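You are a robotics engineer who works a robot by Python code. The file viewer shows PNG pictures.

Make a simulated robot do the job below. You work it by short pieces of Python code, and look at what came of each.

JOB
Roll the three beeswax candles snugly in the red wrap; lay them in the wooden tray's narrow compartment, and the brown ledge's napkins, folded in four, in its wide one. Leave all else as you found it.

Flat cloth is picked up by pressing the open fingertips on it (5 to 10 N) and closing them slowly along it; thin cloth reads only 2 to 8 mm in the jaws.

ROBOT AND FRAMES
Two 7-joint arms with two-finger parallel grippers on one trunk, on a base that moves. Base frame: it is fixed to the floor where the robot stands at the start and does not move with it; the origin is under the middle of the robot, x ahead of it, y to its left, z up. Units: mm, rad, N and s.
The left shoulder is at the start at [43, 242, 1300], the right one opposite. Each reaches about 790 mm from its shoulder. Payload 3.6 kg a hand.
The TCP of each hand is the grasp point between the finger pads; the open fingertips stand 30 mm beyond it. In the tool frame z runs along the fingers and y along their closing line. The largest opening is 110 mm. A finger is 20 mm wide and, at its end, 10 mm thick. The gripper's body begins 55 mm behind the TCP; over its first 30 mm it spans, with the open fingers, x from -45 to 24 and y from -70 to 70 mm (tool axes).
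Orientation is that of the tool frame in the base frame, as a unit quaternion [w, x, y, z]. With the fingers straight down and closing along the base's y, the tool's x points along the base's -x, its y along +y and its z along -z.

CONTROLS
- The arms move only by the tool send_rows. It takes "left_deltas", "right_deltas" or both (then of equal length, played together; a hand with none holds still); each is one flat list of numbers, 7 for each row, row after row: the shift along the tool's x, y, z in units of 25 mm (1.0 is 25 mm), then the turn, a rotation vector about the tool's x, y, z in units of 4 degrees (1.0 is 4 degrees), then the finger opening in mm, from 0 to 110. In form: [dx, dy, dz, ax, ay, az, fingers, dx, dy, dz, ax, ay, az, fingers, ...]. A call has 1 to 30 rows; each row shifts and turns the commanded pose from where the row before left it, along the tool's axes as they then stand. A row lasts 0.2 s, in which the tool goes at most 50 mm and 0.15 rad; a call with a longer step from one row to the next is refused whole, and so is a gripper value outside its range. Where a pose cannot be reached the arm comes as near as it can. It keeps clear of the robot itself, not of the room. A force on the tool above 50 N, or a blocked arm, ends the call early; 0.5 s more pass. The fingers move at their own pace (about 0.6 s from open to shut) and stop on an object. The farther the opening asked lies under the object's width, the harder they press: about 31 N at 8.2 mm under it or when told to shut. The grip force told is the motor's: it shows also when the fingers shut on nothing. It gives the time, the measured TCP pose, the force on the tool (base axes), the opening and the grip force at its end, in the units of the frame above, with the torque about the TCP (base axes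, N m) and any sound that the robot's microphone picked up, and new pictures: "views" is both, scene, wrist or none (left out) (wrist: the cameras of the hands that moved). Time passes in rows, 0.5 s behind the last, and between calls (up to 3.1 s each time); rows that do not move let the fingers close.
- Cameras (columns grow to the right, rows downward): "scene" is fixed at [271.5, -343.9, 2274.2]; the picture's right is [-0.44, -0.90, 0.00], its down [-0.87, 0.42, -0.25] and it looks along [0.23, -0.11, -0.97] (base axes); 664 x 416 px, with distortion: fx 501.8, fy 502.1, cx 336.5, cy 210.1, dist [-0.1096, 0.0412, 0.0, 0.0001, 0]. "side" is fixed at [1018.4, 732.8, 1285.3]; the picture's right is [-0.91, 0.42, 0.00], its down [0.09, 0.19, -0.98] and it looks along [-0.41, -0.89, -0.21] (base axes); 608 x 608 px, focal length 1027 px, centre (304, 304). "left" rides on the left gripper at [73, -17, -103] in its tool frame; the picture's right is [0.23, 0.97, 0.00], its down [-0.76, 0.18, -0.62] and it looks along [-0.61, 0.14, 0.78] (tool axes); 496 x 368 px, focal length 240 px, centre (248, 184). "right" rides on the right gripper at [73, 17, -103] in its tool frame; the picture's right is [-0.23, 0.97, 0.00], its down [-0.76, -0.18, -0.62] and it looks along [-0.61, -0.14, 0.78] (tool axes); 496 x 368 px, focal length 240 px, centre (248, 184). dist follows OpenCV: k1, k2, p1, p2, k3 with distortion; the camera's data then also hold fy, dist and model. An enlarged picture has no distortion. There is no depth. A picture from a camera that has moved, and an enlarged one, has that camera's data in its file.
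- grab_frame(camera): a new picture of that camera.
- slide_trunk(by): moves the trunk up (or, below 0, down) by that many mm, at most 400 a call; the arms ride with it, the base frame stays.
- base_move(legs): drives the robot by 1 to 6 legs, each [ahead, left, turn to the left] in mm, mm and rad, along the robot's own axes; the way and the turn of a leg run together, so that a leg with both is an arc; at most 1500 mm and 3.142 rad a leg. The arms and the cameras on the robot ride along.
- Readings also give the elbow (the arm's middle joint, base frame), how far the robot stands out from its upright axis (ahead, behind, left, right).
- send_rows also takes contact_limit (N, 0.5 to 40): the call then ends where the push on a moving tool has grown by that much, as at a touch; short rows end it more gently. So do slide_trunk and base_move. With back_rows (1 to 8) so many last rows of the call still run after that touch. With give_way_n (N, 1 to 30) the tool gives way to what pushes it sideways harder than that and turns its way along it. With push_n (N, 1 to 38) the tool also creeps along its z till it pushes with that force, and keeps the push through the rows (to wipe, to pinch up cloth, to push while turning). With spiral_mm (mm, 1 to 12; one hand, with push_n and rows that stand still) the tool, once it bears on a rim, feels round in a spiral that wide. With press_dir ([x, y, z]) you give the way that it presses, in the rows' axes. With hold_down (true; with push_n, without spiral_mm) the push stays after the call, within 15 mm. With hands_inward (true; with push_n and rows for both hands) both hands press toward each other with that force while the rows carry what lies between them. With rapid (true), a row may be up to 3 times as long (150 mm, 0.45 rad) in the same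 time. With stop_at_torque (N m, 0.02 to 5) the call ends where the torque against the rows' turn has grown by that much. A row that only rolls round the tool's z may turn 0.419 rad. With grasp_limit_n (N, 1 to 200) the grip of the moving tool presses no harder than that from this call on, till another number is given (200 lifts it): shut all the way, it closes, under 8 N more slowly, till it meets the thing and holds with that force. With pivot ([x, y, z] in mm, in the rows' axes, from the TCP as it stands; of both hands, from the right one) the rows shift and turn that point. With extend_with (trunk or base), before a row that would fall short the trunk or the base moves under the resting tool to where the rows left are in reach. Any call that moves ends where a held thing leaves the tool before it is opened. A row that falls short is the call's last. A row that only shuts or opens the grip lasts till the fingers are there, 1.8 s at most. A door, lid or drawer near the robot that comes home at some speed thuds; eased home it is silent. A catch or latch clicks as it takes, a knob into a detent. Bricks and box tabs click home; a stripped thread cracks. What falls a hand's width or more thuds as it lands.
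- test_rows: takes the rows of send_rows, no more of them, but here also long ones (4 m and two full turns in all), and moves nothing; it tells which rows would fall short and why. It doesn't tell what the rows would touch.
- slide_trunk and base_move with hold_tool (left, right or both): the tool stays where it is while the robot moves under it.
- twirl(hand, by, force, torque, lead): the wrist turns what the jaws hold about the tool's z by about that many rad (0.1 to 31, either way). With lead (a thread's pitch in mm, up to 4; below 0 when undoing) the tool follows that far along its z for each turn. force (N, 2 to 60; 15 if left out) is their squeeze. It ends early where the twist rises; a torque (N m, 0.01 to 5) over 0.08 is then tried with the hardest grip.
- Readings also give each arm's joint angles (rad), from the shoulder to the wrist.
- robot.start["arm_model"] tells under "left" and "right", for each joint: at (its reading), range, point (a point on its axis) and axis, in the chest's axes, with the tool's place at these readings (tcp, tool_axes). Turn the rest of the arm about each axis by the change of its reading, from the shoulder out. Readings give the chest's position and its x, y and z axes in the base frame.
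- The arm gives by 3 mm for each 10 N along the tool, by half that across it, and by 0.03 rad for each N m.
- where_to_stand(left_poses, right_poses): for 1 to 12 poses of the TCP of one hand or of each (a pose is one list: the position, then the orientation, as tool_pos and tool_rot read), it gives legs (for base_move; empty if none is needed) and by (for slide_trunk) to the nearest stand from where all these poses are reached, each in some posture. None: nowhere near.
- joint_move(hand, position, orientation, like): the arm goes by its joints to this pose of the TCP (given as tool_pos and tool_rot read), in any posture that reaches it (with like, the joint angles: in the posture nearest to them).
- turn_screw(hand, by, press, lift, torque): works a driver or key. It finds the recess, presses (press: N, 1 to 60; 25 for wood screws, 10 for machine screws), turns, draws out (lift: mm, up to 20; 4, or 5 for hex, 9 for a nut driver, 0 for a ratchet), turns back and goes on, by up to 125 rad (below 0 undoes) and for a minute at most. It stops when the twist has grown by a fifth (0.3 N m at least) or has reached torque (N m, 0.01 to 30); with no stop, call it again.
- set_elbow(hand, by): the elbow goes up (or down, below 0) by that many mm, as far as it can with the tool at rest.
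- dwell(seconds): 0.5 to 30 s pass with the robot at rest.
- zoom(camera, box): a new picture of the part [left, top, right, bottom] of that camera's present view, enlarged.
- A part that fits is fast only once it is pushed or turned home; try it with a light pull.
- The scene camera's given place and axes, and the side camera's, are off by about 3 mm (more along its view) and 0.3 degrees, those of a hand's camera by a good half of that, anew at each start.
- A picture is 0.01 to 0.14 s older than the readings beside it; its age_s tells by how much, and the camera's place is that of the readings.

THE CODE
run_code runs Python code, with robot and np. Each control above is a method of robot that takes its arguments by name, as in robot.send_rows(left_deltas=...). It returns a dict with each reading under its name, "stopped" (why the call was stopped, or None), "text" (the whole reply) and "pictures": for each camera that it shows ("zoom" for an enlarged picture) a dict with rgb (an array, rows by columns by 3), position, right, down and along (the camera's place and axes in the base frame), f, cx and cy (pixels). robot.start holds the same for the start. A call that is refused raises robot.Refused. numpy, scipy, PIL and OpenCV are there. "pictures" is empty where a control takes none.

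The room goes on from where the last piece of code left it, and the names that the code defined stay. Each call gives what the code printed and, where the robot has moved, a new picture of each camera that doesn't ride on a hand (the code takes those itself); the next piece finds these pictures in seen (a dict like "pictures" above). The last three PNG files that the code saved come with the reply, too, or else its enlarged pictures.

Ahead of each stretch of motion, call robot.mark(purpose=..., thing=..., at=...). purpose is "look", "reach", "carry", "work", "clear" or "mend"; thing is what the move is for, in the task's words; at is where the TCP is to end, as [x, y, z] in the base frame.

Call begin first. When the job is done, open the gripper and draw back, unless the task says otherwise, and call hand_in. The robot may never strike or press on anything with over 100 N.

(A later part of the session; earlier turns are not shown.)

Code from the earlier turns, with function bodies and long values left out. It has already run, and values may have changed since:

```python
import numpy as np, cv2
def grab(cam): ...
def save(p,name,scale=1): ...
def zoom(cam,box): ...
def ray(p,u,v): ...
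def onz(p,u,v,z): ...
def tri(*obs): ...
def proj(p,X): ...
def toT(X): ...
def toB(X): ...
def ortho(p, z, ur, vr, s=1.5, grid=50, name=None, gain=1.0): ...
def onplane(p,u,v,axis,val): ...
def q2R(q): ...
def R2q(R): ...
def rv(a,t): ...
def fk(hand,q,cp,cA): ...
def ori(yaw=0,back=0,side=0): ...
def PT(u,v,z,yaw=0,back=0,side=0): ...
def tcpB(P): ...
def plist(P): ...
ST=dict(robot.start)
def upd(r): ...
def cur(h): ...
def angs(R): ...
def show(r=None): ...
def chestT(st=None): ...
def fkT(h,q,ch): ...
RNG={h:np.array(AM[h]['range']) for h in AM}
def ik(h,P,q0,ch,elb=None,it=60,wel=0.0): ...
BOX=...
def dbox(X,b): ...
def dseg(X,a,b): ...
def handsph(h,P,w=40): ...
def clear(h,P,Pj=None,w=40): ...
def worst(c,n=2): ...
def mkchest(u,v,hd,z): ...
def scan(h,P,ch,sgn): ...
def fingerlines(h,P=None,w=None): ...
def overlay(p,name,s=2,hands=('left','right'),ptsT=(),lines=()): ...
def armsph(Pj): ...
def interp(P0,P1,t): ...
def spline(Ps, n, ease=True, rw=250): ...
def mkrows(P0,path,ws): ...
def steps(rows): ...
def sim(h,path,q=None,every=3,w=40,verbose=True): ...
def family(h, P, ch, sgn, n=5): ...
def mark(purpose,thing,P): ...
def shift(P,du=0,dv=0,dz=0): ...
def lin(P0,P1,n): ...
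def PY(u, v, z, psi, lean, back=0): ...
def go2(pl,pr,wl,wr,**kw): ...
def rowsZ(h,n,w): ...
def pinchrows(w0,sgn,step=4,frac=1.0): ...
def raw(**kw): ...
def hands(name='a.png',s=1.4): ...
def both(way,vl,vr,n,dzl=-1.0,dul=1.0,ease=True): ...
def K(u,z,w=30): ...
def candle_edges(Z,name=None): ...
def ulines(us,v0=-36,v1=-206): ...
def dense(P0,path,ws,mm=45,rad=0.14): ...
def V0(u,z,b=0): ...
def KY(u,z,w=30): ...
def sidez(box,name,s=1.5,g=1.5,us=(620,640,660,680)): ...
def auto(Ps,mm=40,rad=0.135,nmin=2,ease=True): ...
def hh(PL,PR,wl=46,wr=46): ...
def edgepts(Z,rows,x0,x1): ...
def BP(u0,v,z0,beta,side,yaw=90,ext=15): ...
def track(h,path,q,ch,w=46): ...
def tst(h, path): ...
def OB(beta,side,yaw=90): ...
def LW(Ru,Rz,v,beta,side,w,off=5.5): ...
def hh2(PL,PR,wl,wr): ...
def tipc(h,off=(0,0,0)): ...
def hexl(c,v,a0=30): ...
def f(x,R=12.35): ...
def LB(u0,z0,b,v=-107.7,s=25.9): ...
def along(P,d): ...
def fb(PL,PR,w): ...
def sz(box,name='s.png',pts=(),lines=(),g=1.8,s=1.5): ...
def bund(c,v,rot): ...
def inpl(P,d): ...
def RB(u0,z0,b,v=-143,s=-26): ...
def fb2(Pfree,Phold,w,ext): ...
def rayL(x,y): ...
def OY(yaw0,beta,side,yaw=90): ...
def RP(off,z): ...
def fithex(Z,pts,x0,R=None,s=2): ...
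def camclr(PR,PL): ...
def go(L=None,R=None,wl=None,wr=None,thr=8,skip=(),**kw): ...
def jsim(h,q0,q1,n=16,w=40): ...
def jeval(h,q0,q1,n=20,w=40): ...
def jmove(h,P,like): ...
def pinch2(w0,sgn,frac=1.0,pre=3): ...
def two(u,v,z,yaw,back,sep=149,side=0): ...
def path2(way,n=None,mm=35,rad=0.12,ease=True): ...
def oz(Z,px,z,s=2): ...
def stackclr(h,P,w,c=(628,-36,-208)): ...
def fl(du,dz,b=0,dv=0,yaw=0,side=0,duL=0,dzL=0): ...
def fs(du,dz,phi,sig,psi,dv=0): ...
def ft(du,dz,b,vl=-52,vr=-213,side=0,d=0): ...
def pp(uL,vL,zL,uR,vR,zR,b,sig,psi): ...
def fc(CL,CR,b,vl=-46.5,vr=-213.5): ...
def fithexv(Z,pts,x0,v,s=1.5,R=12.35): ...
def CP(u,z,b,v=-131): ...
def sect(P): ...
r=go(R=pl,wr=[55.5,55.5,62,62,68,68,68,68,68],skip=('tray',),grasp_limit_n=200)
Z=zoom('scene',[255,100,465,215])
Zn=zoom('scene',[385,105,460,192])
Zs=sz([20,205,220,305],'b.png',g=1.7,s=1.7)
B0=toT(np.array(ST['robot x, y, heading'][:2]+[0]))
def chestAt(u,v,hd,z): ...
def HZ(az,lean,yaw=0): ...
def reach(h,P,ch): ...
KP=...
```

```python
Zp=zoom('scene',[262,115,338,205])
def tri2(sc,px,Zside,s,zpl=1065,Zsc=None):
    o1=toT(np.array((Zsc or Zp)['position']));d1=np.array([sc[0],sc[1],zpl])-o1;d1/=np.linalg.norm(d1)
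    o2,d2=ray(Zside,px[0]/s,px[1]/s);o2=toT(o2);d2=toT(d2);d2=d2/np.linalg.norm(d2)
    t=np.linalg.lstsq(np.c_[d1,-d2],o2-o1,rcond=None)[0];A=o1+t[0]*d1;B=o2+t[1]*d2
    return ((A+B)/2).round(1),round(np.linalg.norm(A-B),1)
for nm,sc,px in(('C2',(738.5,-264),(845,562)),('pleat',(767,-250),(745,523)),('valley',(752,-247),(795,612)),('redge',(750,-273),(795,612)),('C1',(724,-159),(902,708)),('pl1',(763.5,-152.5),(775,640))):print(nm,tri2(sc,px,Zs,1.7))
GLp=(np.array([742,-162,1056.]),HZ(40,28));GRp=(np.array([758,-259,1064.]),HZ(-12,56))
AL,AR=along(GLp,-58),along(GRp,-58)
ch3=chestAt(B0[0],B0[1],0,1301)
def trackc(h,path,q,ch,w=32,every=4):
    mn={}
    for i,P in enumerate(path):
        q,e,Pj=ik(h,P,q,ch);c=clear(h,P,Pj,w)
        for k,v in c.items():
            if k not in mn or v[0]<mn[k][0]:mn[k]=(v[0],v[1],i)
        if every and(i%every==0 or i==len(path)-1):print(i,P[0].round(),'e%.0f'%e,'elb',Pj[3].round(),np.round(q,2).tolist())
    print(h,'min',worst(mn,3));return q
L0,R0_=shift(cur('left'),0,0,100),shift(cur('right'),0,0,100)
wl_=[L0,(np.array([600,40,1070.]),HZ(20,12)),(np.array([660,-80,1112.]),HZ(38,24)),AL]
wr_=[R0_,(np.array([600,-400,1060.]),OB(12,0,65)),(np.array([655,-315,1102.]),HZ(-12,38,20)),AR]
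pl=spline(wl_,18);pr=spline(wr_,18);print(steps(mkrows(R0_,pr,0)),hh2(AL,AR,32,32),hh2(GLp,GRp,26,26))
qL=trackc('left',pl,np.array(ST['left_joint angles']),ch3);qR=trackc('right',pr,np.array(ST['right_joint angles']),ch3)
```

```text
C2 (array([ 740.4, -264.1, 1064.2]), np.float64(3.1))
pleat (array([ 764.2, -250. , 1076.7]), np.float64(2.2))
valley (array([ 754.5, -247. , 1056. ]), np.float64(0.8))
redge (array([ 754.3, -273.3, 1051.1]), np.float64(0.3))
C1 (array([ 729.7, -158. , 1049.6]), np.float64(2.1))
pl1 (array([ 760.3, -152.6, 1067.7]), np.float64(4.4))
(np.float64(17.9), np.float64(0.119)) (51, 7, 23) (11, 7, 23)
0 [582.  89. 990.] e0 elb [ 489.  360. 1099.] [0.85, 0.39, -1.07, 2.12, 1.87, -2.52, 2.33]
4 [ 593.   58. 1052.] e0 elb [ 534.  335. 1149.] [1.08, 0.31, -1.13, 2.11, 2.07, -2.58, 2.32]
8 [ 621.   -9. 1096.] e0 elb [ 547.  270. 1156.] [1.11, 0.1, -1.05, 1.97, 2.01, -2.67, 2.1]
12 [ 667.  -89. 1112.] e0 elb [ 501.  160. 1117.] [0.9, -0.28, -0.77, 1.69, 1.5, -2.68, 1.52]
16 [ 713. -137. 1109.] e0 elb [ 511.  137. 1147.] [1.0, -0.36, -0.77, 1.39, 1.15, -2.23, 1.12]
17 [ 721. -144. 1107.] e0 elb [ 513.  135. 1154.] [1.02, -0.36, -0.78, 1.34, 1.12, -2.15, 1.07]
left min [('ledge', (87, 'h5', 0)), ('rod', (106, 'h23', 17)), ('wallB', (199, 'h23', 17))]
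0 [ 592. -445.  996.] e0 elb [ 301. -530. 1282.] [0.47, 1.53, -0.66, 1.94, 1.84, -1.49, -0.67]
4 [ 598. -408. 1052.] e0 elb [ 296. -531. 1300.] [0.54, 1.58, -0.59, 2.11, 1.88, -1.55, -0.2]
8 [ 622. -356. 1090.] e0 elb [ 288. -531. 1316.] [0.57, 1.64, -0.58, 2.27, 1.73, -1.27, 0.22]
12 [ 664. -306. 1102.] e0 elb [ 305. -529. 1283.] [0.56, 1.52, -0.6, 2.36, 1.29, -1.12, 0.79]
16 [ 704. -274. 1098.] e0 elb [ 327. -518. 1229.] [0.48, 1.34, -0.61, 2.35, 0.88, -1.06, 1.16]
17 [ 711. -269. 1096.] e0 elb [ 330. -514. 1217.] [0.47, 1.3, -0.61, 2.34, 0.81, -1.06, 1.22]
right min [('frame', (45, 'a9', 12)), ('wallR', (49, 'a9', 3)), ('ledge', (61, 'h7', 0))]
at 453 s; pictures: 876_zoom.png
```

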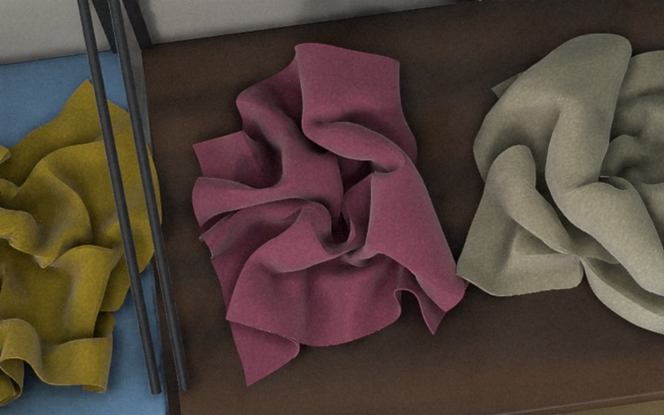

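```python
import linecache,re
def src(name):
    best=None
    for k,v in linecache.cache.items():
        if not k.startswith('code'): continue
        try: lines=v[2]
        except: continue
        txt=''.join(lines)
        m=re.search(r'^def '+name+r'\(.*?(?=^\S|\Z)',txt[0:],re.S|re.M) if False else None
        for i,l in enumerate(lines):
            if l.startswith('def '+name+'('):
                j=i+1
                while j<len(lines) and (lines[j].startswith((' ','\t')) or not lines[j].strip()): j+=1
                n=int(re.sub(r'\D','',k) or 0)
                if best is None or n>best[0]: best=(n,''.join(lines[i:j]))
    return best[1] if best else None
for f in ['go','_go','handsph','armsph','hh','overlay','ik','tri','tri2','onz','oz','tcpB']:
    print(src(f))
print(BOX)
Z=zoom('scene',[255,100,465,215])
ortho(Z,1055,(670,950),(-620,-80),s=2.4,name='a.png',gain=1.2)
p=grab('scene');save(p['rgb'],'b.png',1.6)
p=grab('side');save(p['rgb'],'c.png',1.4)
```

```text
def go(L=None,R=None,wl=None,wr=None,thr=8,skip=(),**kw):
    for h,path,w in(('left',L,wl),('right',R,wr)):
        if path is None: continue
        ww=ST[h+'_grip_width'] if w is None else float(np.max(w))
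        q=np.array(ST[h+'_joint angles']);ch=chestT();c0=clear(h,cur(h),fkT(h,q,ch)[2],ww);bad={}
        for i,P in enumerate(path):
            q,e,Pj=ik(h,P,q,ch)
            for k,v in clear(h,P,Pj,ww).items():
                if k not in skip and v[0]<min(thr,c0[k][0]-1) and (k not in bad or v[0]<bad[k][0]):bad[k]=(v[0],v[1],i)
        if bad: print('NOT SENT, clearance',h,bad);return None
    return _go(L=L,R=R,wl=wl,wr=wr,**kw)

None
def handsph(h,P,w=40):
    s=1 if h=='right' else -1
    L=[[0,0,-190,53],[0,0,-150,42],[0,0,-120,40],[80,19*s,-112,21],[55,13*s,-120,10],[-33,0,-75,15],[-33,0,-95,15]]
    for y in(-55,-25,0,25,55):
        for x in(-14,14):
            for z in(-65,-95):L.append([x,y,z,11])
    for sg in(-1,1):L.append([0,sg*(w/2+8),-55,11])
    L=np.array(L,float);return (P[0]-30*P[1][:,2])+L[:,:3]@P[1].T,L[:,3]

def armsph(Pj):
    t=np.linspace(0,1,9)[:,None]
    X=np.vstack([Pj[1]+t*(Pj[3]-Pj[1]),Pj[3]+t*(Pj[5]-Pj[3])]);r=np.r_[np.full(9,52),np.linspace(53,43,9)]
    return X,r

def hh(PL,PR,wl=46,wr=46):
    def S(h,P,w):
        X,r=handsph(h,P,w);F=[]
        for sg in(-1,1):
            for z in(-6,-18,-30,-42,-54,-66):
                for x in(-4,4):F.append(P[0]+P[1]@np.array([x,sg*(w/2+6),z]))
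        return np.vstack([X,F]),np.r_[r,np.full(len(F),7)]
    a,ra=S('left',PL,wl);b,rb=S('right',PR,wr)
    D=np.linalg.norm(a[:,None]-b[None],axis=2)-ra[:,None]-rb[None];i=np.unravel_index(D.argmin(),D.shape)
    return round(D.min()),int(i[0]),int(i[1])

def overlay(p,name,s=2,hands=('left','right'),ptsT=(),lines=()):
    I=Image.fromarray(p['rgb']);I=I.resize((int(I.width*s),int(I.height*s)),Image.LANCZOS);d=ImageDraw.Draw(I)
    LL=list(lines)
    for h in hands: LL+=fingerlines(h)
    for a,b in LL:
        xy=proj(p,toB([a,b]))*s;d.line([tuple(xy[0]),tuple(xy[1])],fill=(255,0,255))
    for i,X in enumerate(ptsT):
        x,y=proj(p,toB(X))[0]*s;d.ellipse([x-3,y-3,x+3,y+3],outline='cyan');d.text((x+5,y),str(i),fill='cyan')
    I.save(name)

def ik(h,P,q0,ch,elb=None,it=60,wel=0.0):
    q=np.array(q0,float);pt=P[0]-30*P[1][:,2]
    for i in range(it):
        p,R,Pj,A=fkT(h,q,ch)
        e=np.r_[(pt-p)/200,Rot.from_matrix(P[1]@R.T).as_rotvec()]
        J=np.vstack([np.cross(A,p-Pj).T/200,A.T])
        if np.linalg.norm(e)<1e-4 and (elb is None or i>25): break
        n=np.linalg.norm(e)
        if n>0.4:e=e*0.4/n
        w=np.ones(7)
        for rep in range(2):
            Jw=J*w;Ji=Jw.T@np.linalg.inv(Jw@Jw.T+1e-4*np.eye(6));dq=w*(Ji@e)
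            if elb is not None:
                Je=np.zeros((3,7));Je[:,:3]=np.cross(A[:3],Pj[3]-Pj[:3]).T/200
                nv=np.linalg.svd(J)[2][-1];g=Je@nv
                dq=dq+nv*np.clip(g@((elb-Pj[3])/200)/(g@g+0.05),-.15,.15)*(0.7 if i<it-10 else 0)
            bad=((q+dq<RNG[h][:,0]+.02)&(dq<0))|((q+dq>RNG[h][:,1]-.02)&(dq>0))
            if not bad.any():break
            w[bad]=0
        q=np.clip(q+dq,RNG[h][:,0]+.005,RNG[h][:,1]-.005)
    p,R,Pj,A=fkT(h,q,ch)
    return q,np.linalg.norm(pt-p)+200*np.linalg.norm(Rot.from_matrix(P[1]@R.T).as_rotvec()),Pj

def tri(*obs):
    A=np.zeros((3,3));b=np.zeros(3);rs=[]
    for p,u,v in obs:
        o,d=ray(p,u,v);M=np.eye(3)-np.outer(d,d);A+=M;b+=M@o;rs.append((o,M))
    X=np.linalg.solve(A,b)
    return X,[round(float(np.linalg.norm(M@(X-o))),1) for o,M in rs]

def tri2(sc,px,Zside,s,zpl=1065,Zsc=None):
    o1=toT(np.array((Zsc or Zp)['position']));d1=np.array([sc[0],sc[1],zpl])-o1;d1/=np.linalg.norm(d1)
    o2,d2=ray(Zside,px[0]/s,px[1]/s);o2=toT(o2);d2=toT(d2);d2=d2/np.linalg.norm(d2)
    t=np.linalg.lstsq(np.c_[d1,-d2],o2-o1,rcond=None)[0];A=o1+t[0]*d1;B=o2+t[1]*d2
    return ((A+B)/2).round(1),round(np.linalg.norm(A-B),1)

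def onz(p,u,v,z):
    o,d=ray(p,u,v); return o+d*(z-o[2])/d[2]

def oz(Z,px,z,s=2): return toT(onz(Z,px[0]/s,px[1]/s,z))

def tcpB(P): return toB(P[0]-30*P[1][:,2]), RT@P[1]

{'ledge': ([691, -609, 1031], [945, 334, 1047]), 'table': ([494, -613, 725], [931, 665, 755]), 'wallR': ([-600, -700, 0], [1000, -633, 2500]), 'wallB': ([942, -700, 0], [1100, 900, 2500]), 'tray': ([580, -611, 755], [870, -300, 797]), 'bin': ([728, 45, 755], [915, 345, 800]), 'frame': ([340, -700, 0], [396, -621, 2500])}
at 453 s; pictures: a.png, b.png, c.png
```

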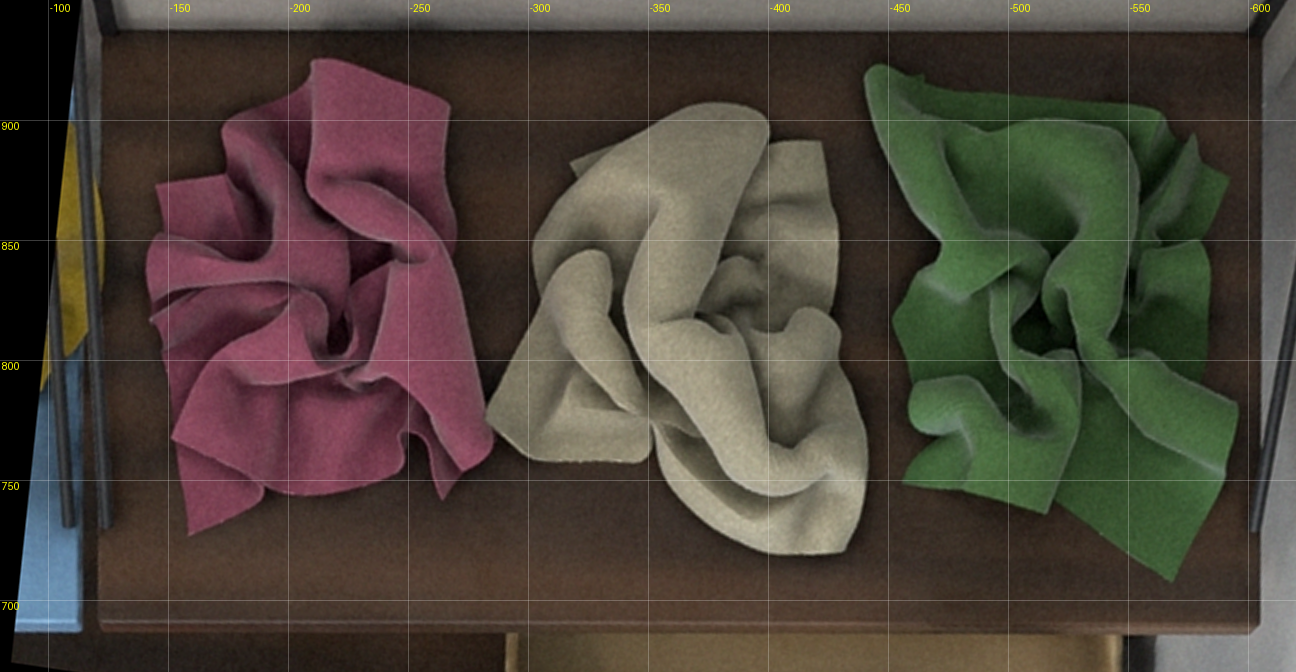

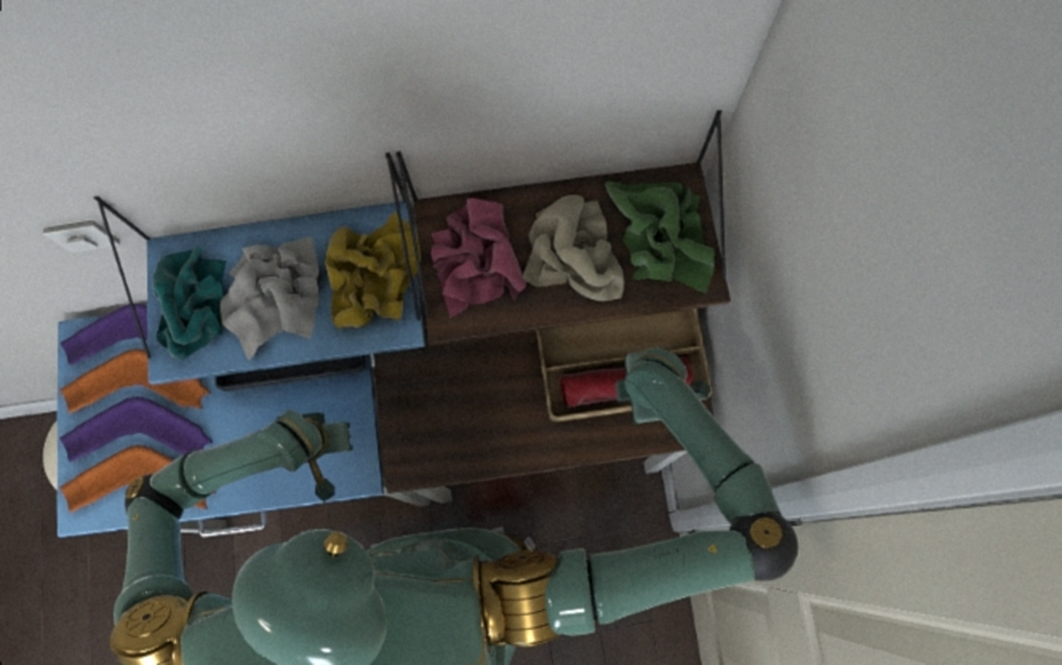

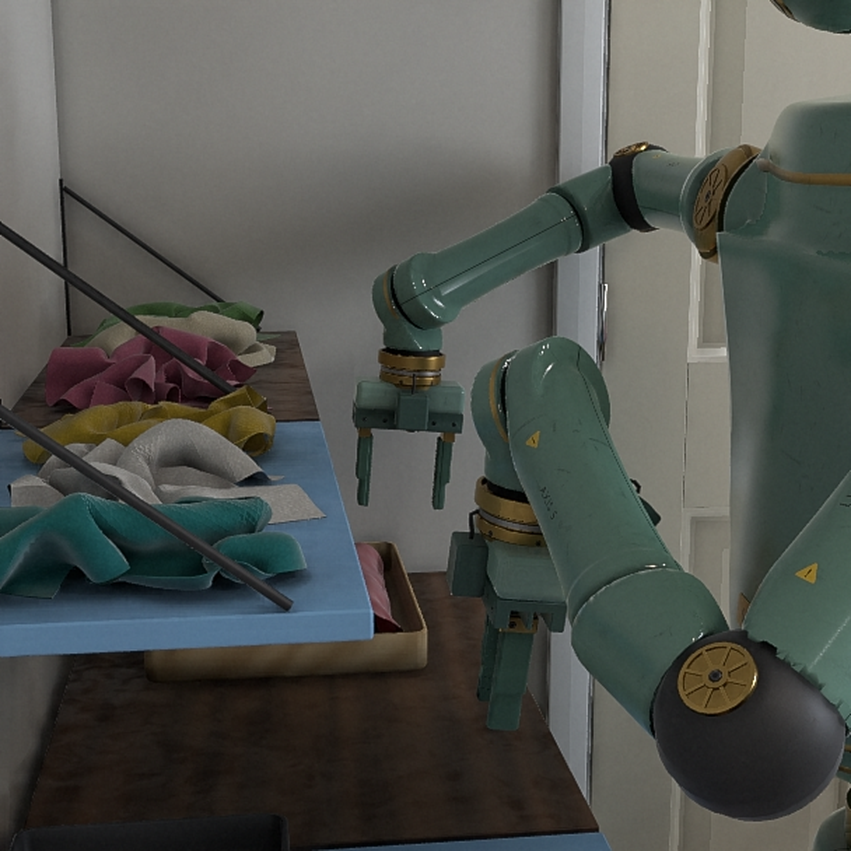

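```python
print(src('_go'))
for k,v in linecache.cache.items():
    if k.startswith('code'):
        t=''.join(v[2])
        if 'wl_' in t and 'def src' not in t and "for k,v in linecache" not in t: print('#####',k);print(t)
print(len(wl_),len(wr_))
for a in wl_: print(a[0].round(),angs(a[1]).round())
for a in wr_: print(a[0].round(),angs(a[1]).round())
```

```text
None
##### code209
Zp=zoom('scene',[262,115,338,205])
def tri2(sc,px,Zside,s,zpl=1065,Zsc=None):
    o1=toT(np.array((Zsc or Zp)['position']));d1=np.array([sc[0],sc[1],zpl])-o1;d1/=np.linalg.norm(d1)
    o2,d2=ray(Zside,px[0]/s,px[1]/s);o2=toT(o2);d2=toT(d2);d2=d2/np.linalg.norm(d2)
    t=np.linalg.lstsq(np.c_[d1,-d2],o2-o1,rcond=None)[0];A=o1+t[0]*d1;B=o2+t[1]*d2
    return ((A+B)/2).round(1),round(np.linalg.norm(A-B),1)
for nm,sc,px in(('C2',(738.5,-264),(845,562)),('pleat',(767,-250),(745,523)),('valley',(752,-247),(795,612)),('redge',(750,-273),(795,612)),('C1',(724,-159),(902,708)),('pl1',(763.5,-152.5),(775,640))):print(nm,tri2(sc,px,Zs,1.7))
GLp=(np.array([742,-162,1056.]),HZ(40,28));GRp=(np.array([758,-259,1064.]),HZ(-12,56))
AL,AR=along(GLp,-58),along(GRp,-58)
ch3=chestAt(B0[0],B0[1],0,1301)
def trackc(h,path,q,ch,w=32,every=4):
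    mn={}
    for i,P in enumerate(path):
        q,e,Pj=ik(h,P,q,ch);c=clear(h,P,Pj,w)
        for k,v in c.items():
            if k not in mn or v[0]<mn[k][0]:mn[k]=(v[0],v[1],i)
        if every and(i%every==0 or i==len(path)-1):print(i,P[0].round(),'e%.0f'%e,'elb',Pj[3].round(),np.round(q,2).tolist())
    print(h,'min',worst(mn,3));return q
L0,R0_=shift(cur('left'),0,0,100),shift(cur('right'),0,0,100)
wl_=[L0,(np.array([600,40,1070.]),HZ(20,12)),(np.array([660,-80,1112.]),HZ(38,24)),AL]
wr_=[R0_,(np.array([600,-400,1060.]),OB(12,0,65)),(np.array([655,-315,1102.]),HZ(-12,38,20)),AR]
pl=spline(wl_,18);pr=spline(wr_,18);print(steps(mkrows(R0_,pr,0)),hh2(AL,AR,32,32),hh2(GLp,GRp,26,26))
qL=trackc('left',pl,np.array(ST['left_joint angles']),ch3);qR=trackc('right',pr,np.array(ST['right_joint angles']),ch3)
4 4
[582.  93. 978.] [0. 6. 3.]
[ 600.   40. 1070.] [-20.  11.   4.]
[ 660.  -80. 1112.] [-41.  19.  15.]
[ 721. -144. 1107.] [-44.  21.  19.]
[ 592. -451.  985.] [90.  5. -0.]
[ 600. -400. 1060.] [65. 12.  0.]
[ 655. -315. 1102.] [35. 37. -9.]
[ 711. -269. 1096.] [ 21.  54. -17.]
at 453 s; pictures: none, as the robot has not moved
```

```python
mark('reach','pink napkin on the brown ledge',AL)
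r=robot.slide_trunk(by=100);show(r)
wl_[0]=cur('left');wr_[0]=cur('right')
pl=spline(wl_,18);pr=spline(wr_,18)
print(steps(mkrows(wl_[0],pl,0)),steps(mkrows(wr_[0],pr,0)))
r=go(L=pl,R=pr,wl=32,wr=list(np.linspace(68,26,18)))
hands('a.png')
sz([20,205,220,305],'b.png')
```

```text
stopped: None t 454.9
l tip [582.1  92.1 977.5] yaw/back/side [0.2 6.4 3. ] w 32.0 gf 0.1 F [-0.3 -0.1  0.1] elb [ 547.  392. 1225.] q [1.38, 0.5, -1.67, 2.11, 1.69, -1.75, 2.19]
r tip [ 592.3 -450.8  984. ] yaw/back/side [90.   4.7 -0.2] w 67.8 gf 0.1 F [0.2 0.2 0.4] elb [ 303. -527. 1276.] q [0.37, 1.52, -0.58, 1.9, 1.83, -1.49, -0.76]
(np.float64(24.9), np.float64(0.073)) (np.float64(18.1), np.float64(0.119))
stopped: None t 458.9
l tip [ 721.3 -143.8 1108.3] yaw/back/side [-43.2  20.8  18.7] w 32.0 gf 0.0 F [-0.4 -0.2  0. ] elb [ 573.  199. 1258.] q [1.48, -0.13, -1.36, 1.33, 1.54, -1.66, 1.23]
r tip [ 710.9 -268.1 1096.6] yaw/back/side [ 20.9  54.3 -17. ] w 25.8 gf 0.0 F [-0.1  0.2  0.3] elb [ 328. -510. 1208.] q [0.39, 1.27, -0.51, 2.34, 0.83, -1.08, 1.19]
["left joints allow a turn about the tool's z of: [4.189, -1.745]", "right joints allow a turn about the tool's z of: [2.793, -4.363]"]
left err [0.1 0.7 1.1] [('rod', (107, 'h23')), ('ledge', (126, 'h28')), ('wallB', (199, 'h23'))]
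right err [-0.   0.9  0.1] [('frame', (58, 'a9')), ('wallR', (70, 'a9')), ('ledge', (95, 'h9'))]
at 459 s; pictures: scene, side, a.png, b.png
```

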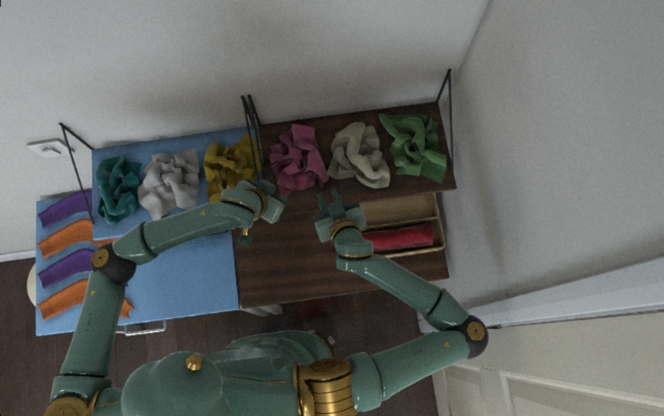

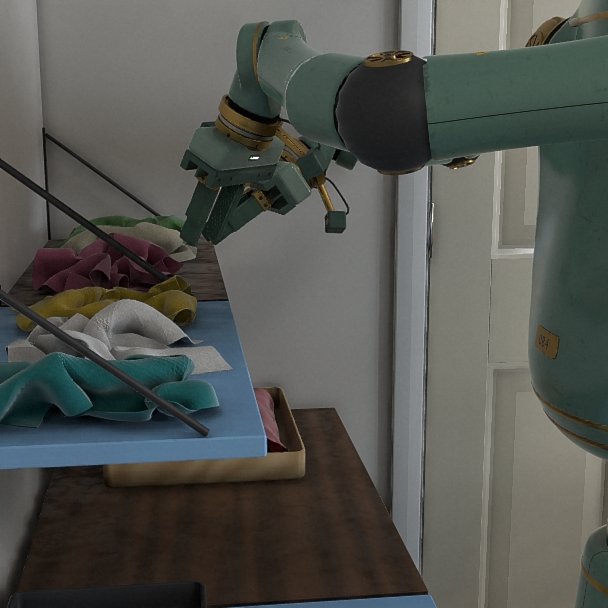

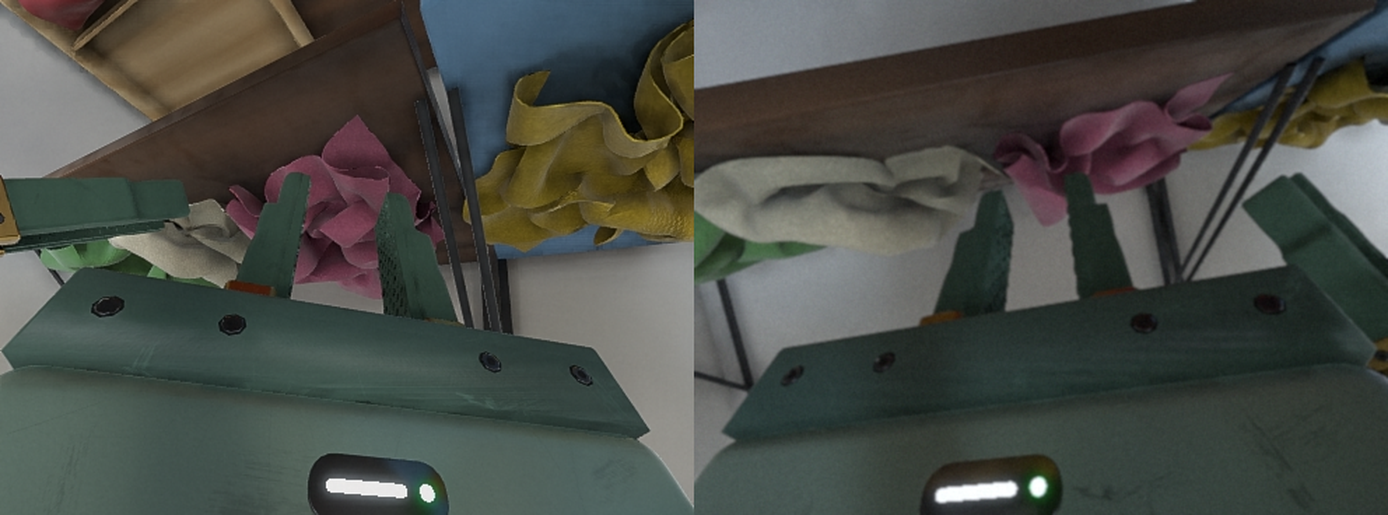

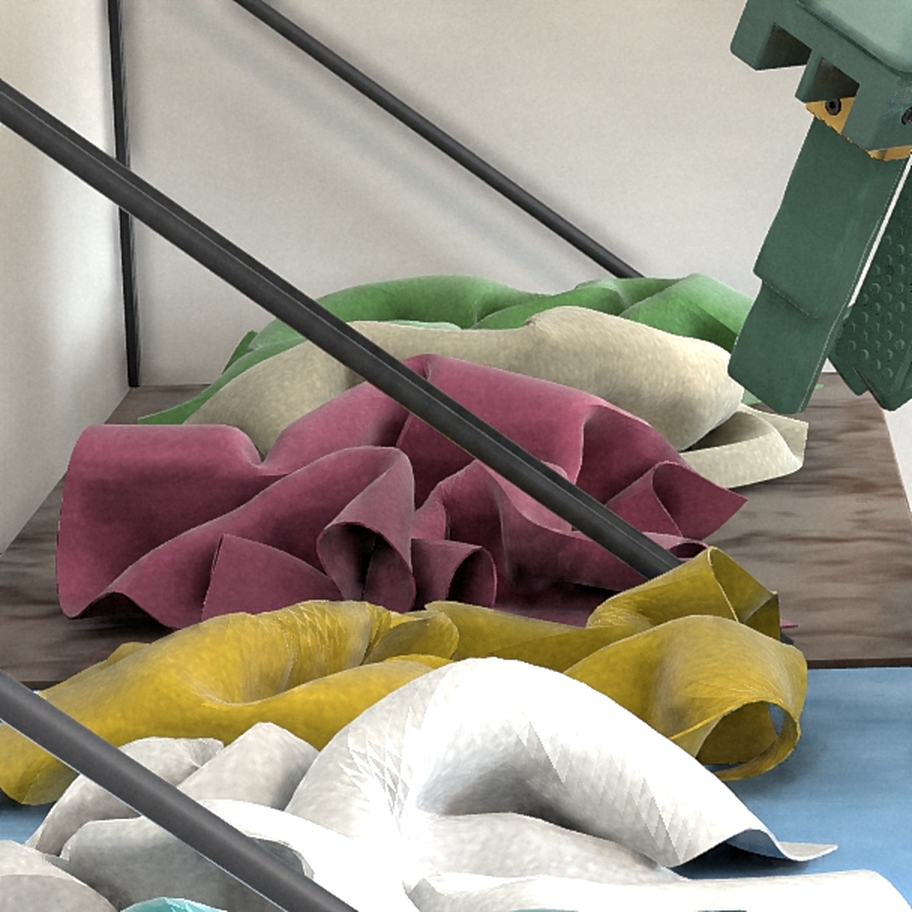

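```python
ZL=zoom('left',[150,65,330,200]);ZR=zoom('right',[200,45,400,190])
for Zx,n in((ZL,'a.png'),(ZR,'b.png')):
    Zx['rgb']=np.clip(Zx['rgb']*1.5,0,255).astype(np.uint8)
    overlay(Zx,n,2.2,hands=(),ptsT=[(729.7,-158,1049.6),(760,-153,1068),(740.4,-264,1064),(764,-250,1077),(754,-273,1050)])
print(ZL['rgb'].shape,ZR['rgb'].shape)
ortho(grab('left'),1052,(690,830),(-300,-120),s=5,grid=20,name='c.png',gain=1.4)
```

```text
(368, 496, 3) (368, 496, 3)
at 459 s; pictures: a.png, b.png, c.png
```

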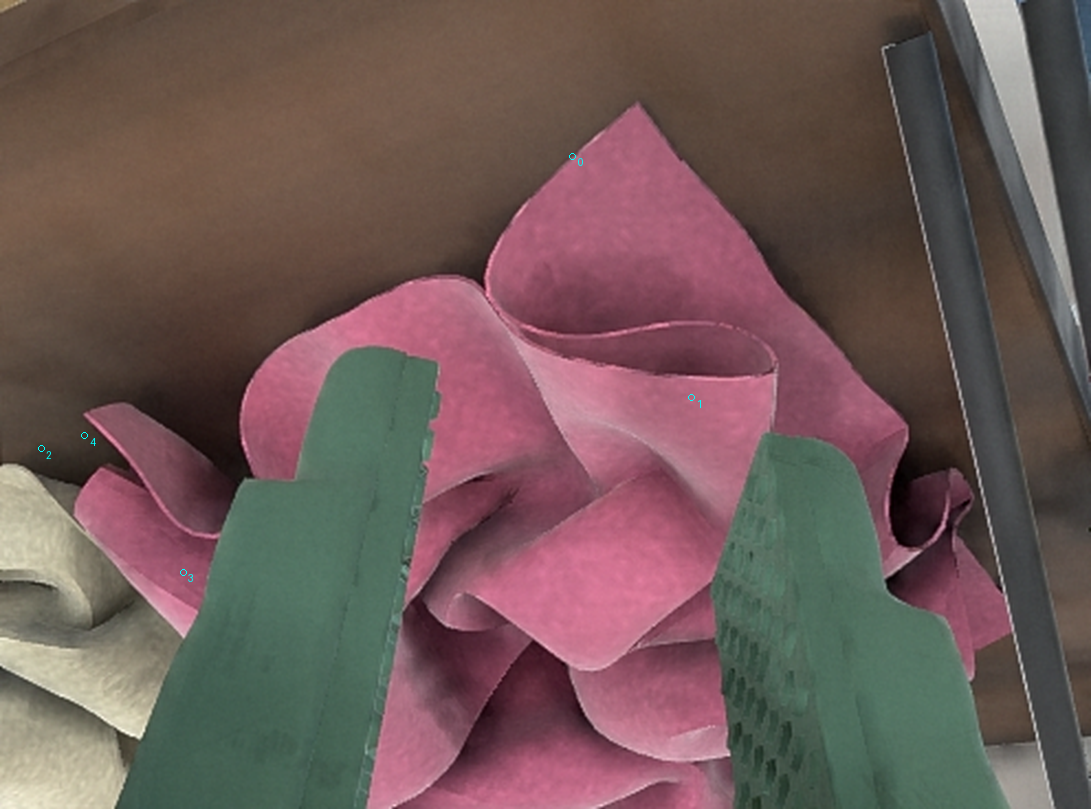

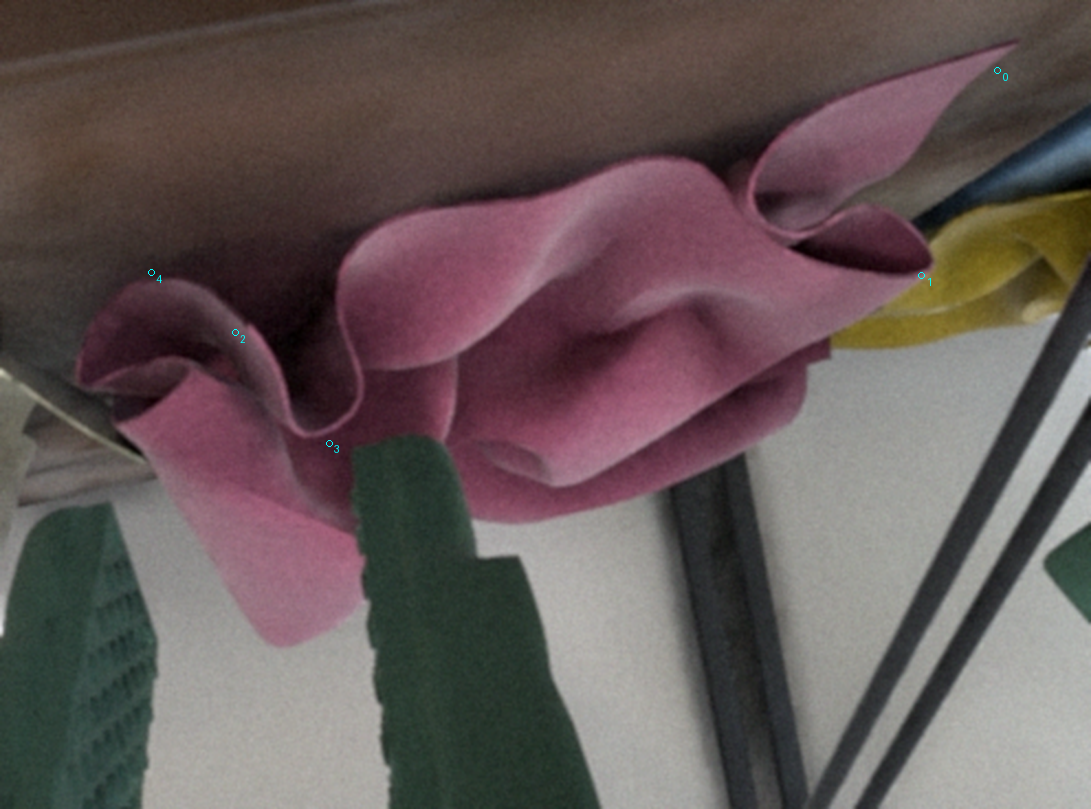

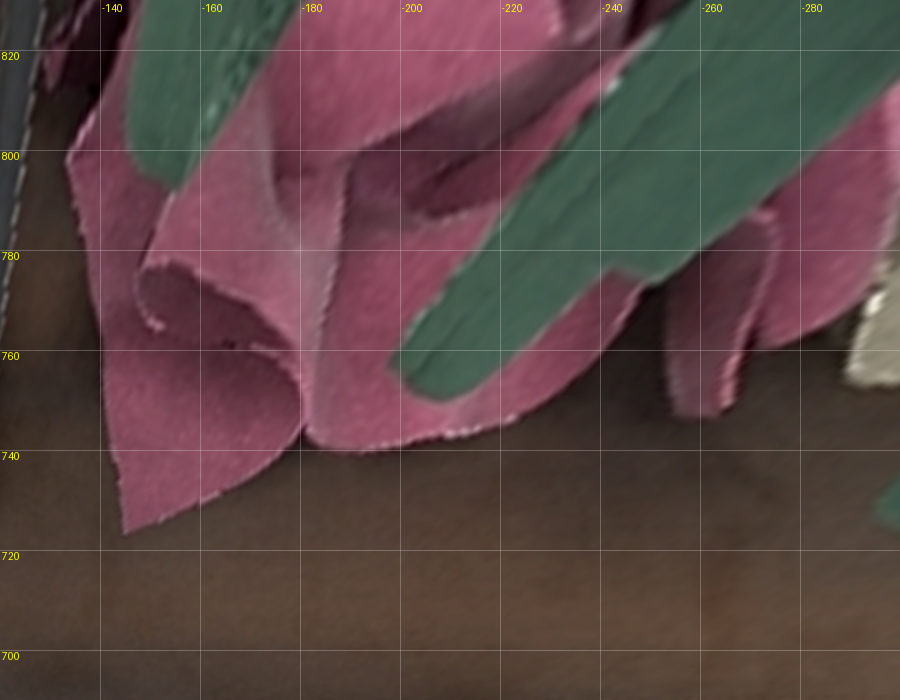

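```python
def rayT(Z,px,s,off=(0,0,0)):
    o,d=ray(Z,px[0]/s,px[1]/s);d=toT(d);return toT(o)+np.array(off,float),d/np.linalg.norm(d)
def triT(*rs):
    A=np.zeros((3,3));b=np.zeros(3)
    for o,d in rs: M=np.eye(3)-np.outer(d,d);A+=M;b+=M@o
    X=np.linalg.solve(A,b);return X.round(1),[round(float(np.linalg.norm((np.eye(3)-np.outer(d,d))@(X-o))),1) for o,d in rs]
print('camL',toT(np.array(ZL['position'])),'camR',toT(np.array(ZR['position'])))
for off in((4,-10,3),(4,-7,3),(2,-10,0)):
    print('off',off)
    for nm,a,b in(('C1',(638,103),(1019,42)),('pleatL',(776,370),(932,262)),('C2',(85,413),(250,322)),('rpleat',(105,466),(193,362)),('rp2',(76,512),(117,425))):
        print(nm,triT(rayT(ZL,a,2.2,off),rayT(ZR,b,2.2)))
print(RNG)
for az,ln in((30,0),(30,10),(35,20)):
    P=(np.array([741,-156,1052.]),HZ(az,ln));q,e,Pj=ik('left',P,np.array(ST['left_joint angles']),chestT());print(az,ln,e,q.round(2),Pj[3].round(),worst(clear('left',P,Pj,24),3))
ZR2=zoom('right',[205,85,285,145]);ZR2['rgb']=np.clip(ZR2['rgb']*1.8,0,255).astype(np.uint8);overlay(ZR2,'a.png',2,hands=())
ZL2=zoom('left',[150,115,210,175]);ZL2['rgb']=np.clip(ZL2['rgb']*1.6,0,255).astype(np.uint8);overlay(ZL2,'b.png',2,hands=())
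```

```text
camL [ 613.6  -75.3 1192.8] camR [ 558.4 -283.9 1111.1]
off (4, -10, 3)
C1 (array([ 729.8, -156.4, 1048.4]), [2.4, 2.4])
pleatL (array([ 764. , -150. , 1067.1]), [2.1, 2.1])
C2 (array([ 741.9, -262. , 1063.4]), [1.0, 1.0])
rpleat (array([ 754.1, -269.7, 1064.2]), [0.7, 0.7])
rp2 (array([ 759.9, -281.8, 1069. ]), [0.6, 0.6])
off (4, -7, 3)
C1 (array([ 731.5, -154.6, 1047.2]), [1.7, 1.7])
pleatL (array([ 766.1, -148.1, 1066. ]), [1.5, 1.5])
C2 (array([ 743.6, -261.4, 1062.3]), [0.3, 0.3])
rpleat (array([ 756. , -269.3, 1063.2]), [0.1, 0.1])
rp2 (array([ 761.8, -281.5, 1068. ]), [1.2, 1.2])
off (2, -10, 0)
C1 (array([ 727.8, -156.5, 1047.7]), [0.8, 0.8])
pleatL (array([ 761.7, -150.2, 1066.2]), [0.5, 0.5])
C2 (array([ 739.5, -261.5, 1062.6]), [0.6, 0.6])
rpleat (array([ 751.6, -269.2, 1063.4]), [0.8, 0.8])
rp2 (array([ 757.3, -281.2, 1068.1]), [2.1, 2.1])
{'left': array([[-1.2,  3. ],
       [-0.4,  2.6],
       [-2.6,  2.6],
       [ 0. ,  2.5],
       [-2.9,  2.9],
       [-2.9,  2.9],
       [-3. ,  3. ]]), 'right': array([[-1.2,  3. ],
       [-0.4,  2.6],
       [-2.6,  2.6],
       [ 0. ,  2.5],
       [-2.9,  2.9],
       [-2.9,  2.9],
       [-3. ,  3. ]])}
30 0 1406.9328756481402 [ 3.  -0.4 -2.6  0.2  2.9  0.1  1.1] [ 361.  132. 1568.] [('rod', (34, 'h23')), ('ledge', (79, 'h27')), ('wallB', (148, 'h0'))]
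30 10 71.70749135140828 [ 2.  -0.4 -2.4  0.9  2.9 -1.   0.6] [ 545.  136. 1374.] [('rod', (43, 'h23')), ('ledge', (78, 'h27')), ('wallB', (165, 'h23'))]
35 20 0.0012748701163595945 [ 1.4 -0.3 -1.4  0.9  1.6 -1.6  1.1] [ 554.  148. 1246.] [('rod', (48, 'h23')), ('ledge', (74, 'h27')), ('wallB', (174, 'h23'))]
at 459 s; pictures: a.png, b.png
```

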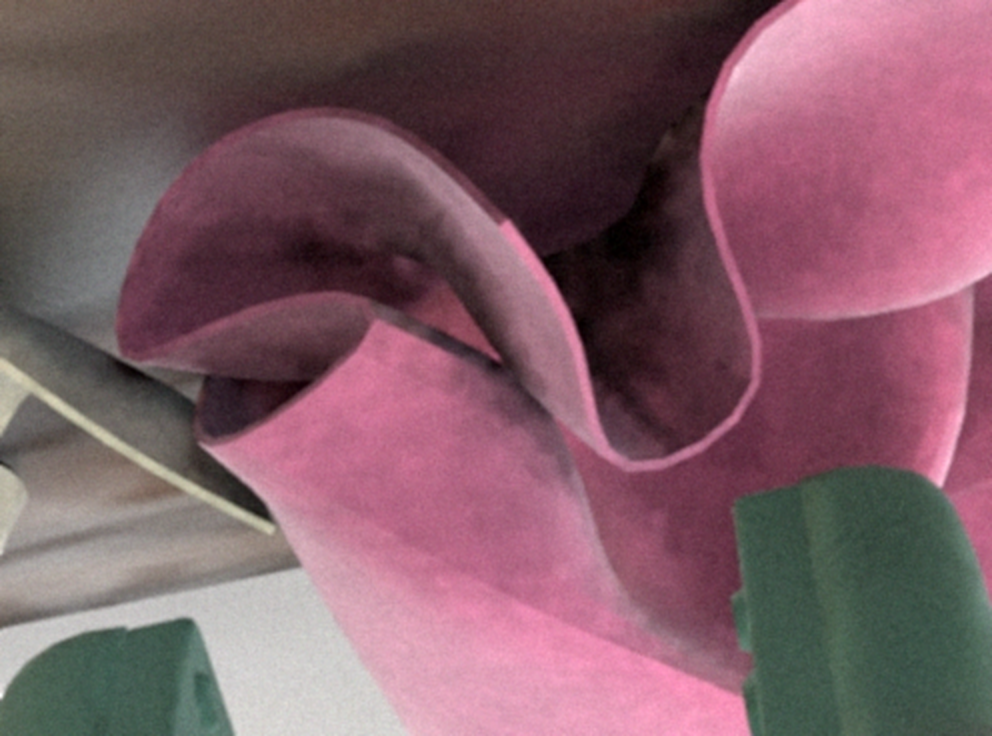

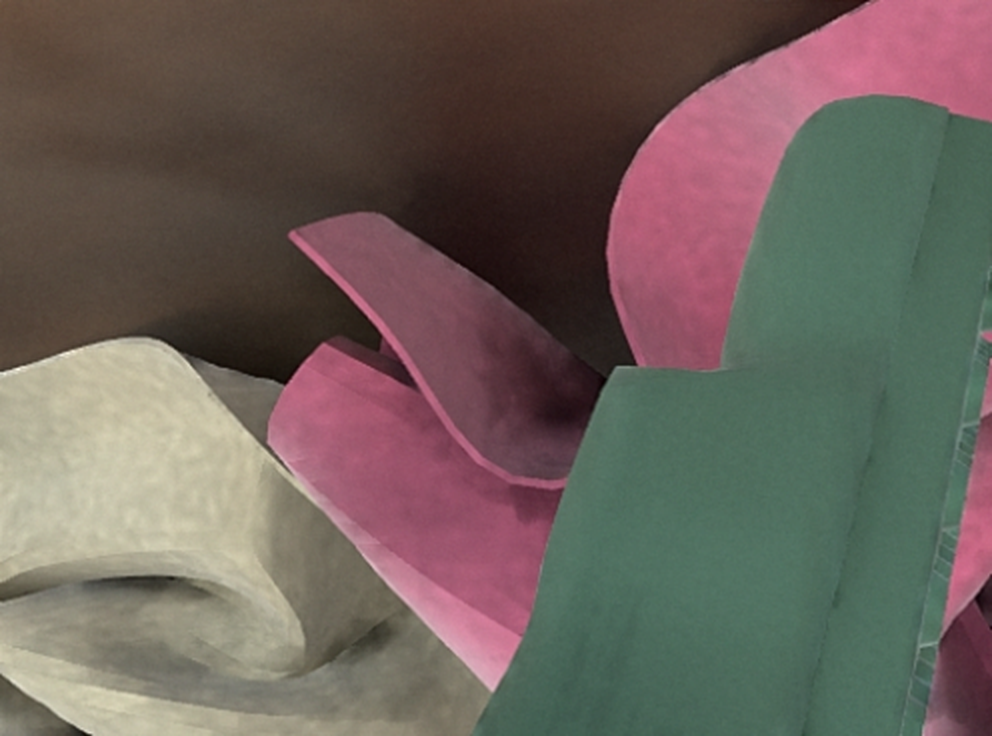

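```python
GRp=(np.array([755,-260,1063.]),HZ(-12,60))
GLp=(np.array([744,-159,1056.]),HZ(35,22))
for Pq in((np.array([720,-275,1075.]),HZ(-12,54)),(np.array([715,-285,1080.]),HZ(-15,50))): print(hh2(GLp,Pq,24,3))
print(hh2(cur('left'),GRp,32,14))
mid=along(GRp,-22)
pr=spline([cur('right'),mid,GRp],7)
mark('reach','pink napkin, near-right corner',GRp)
r=go(R=pr,wr=[20,14,14,14,14,14,14],skip=('ledge',))
ZR2=zoom('right',[190,110,330,215]);ZR2['rgb']=np.clip(ZR2['rgb']*1.8,0,255).astype(np.uint8);overlay(ZR2,'a.png',2,hands=())
ZL2=zoom('left',[120,100,220,175]);ZL2['rgb']=np.clip(ZL2['rgb']*1.6,0,255).astype(np.uint8);overlay(ZL2,'b.png',2,hands=())
```

```text
(37, 9, 23)
(51, 9, 23)
(46, 29, 23)
stopped: None t 460.8
l tip [ 721.1 -143.7 1107.8] yaw/back/side [-43.2  20.9  18.8] w 32.0 gf 0.0 F [-0.1 -0.3  0.2] elb [ 573.  199. 1258.] q [1.48, -0.13, -1.37, 1.34, 1.54, -1.66, 1.23]
r tip [ 754.6 -259.9 1063. ] yaw/back/side [ 23.1  57.7 -19.7] w 13.8 gf 0.1 F [-0.2  0.5  0.3] elb [ 347. -485. 1158.] q [0.4, 1.08, -0.57, 2.16, 0.66, -0.98, 1.07]
["right joints allow a turn about the tool's z of: [2.967, -5.061]"]
right err [-0.4  0.1  0. ] [('ledge', (42, 'h9')), ('frame', (83, 'a9')), ('wallR', (95, 'a9'))]
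at 461 s; pictures: scene, side, a.png, b.png
```

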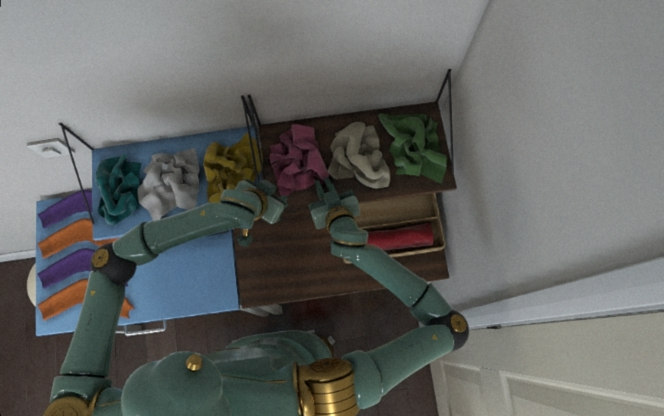

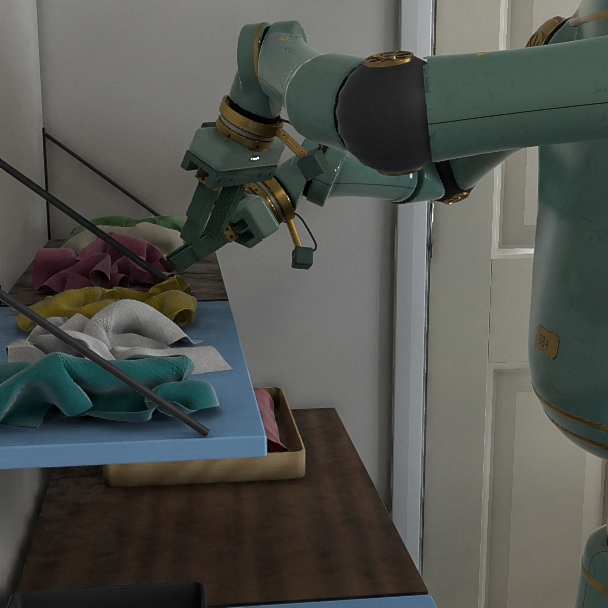

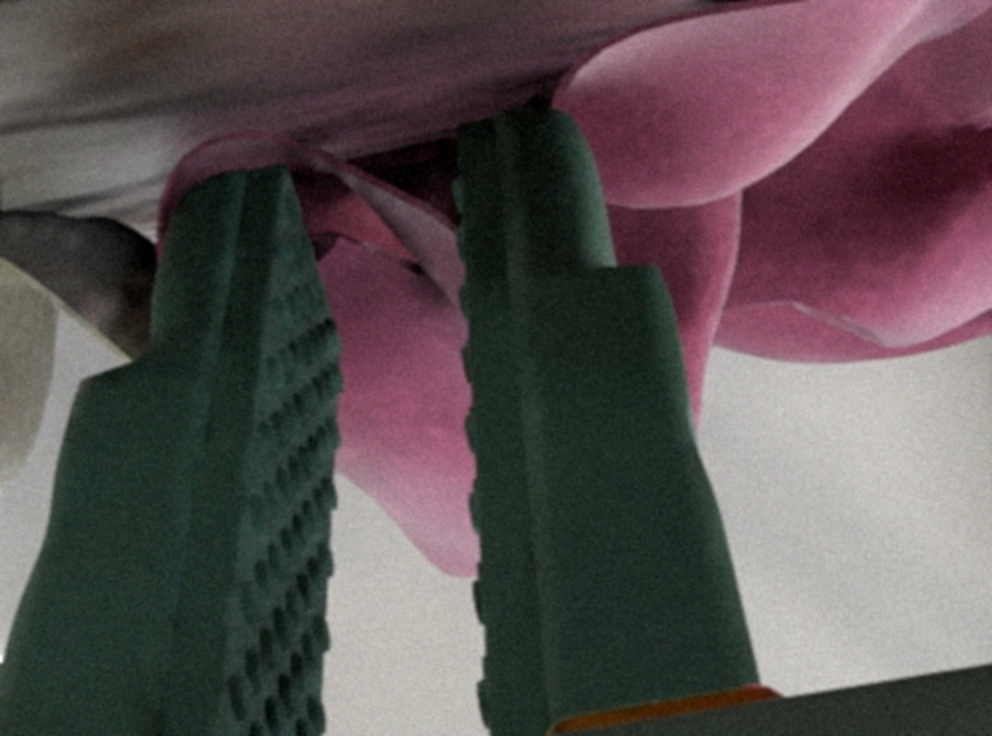

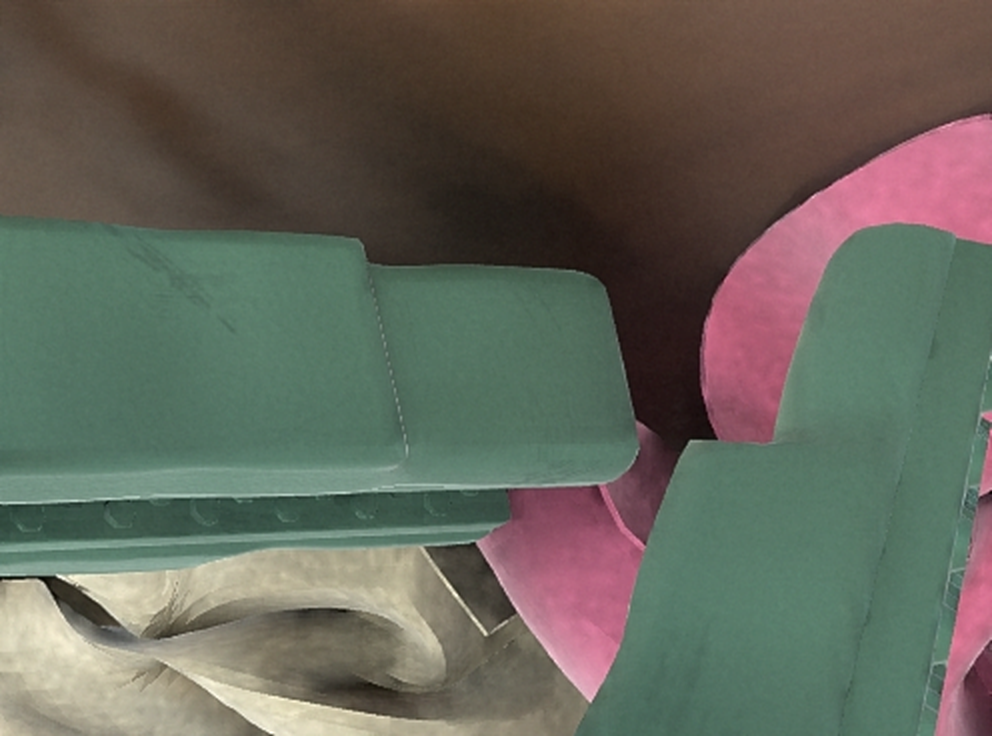

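```python
overlay(ZR2,'a.png',2,hands=(),ptsT=[(740.5,-261.7,1063),(752.5,-269.5,1063.5),(762,-252,1076),(750,-268,1050)])
sz([135,225,205,295],'b.png',g=1.8,s=1.4)
```

```text
at 461 s; pictures: a.png, b.png
```

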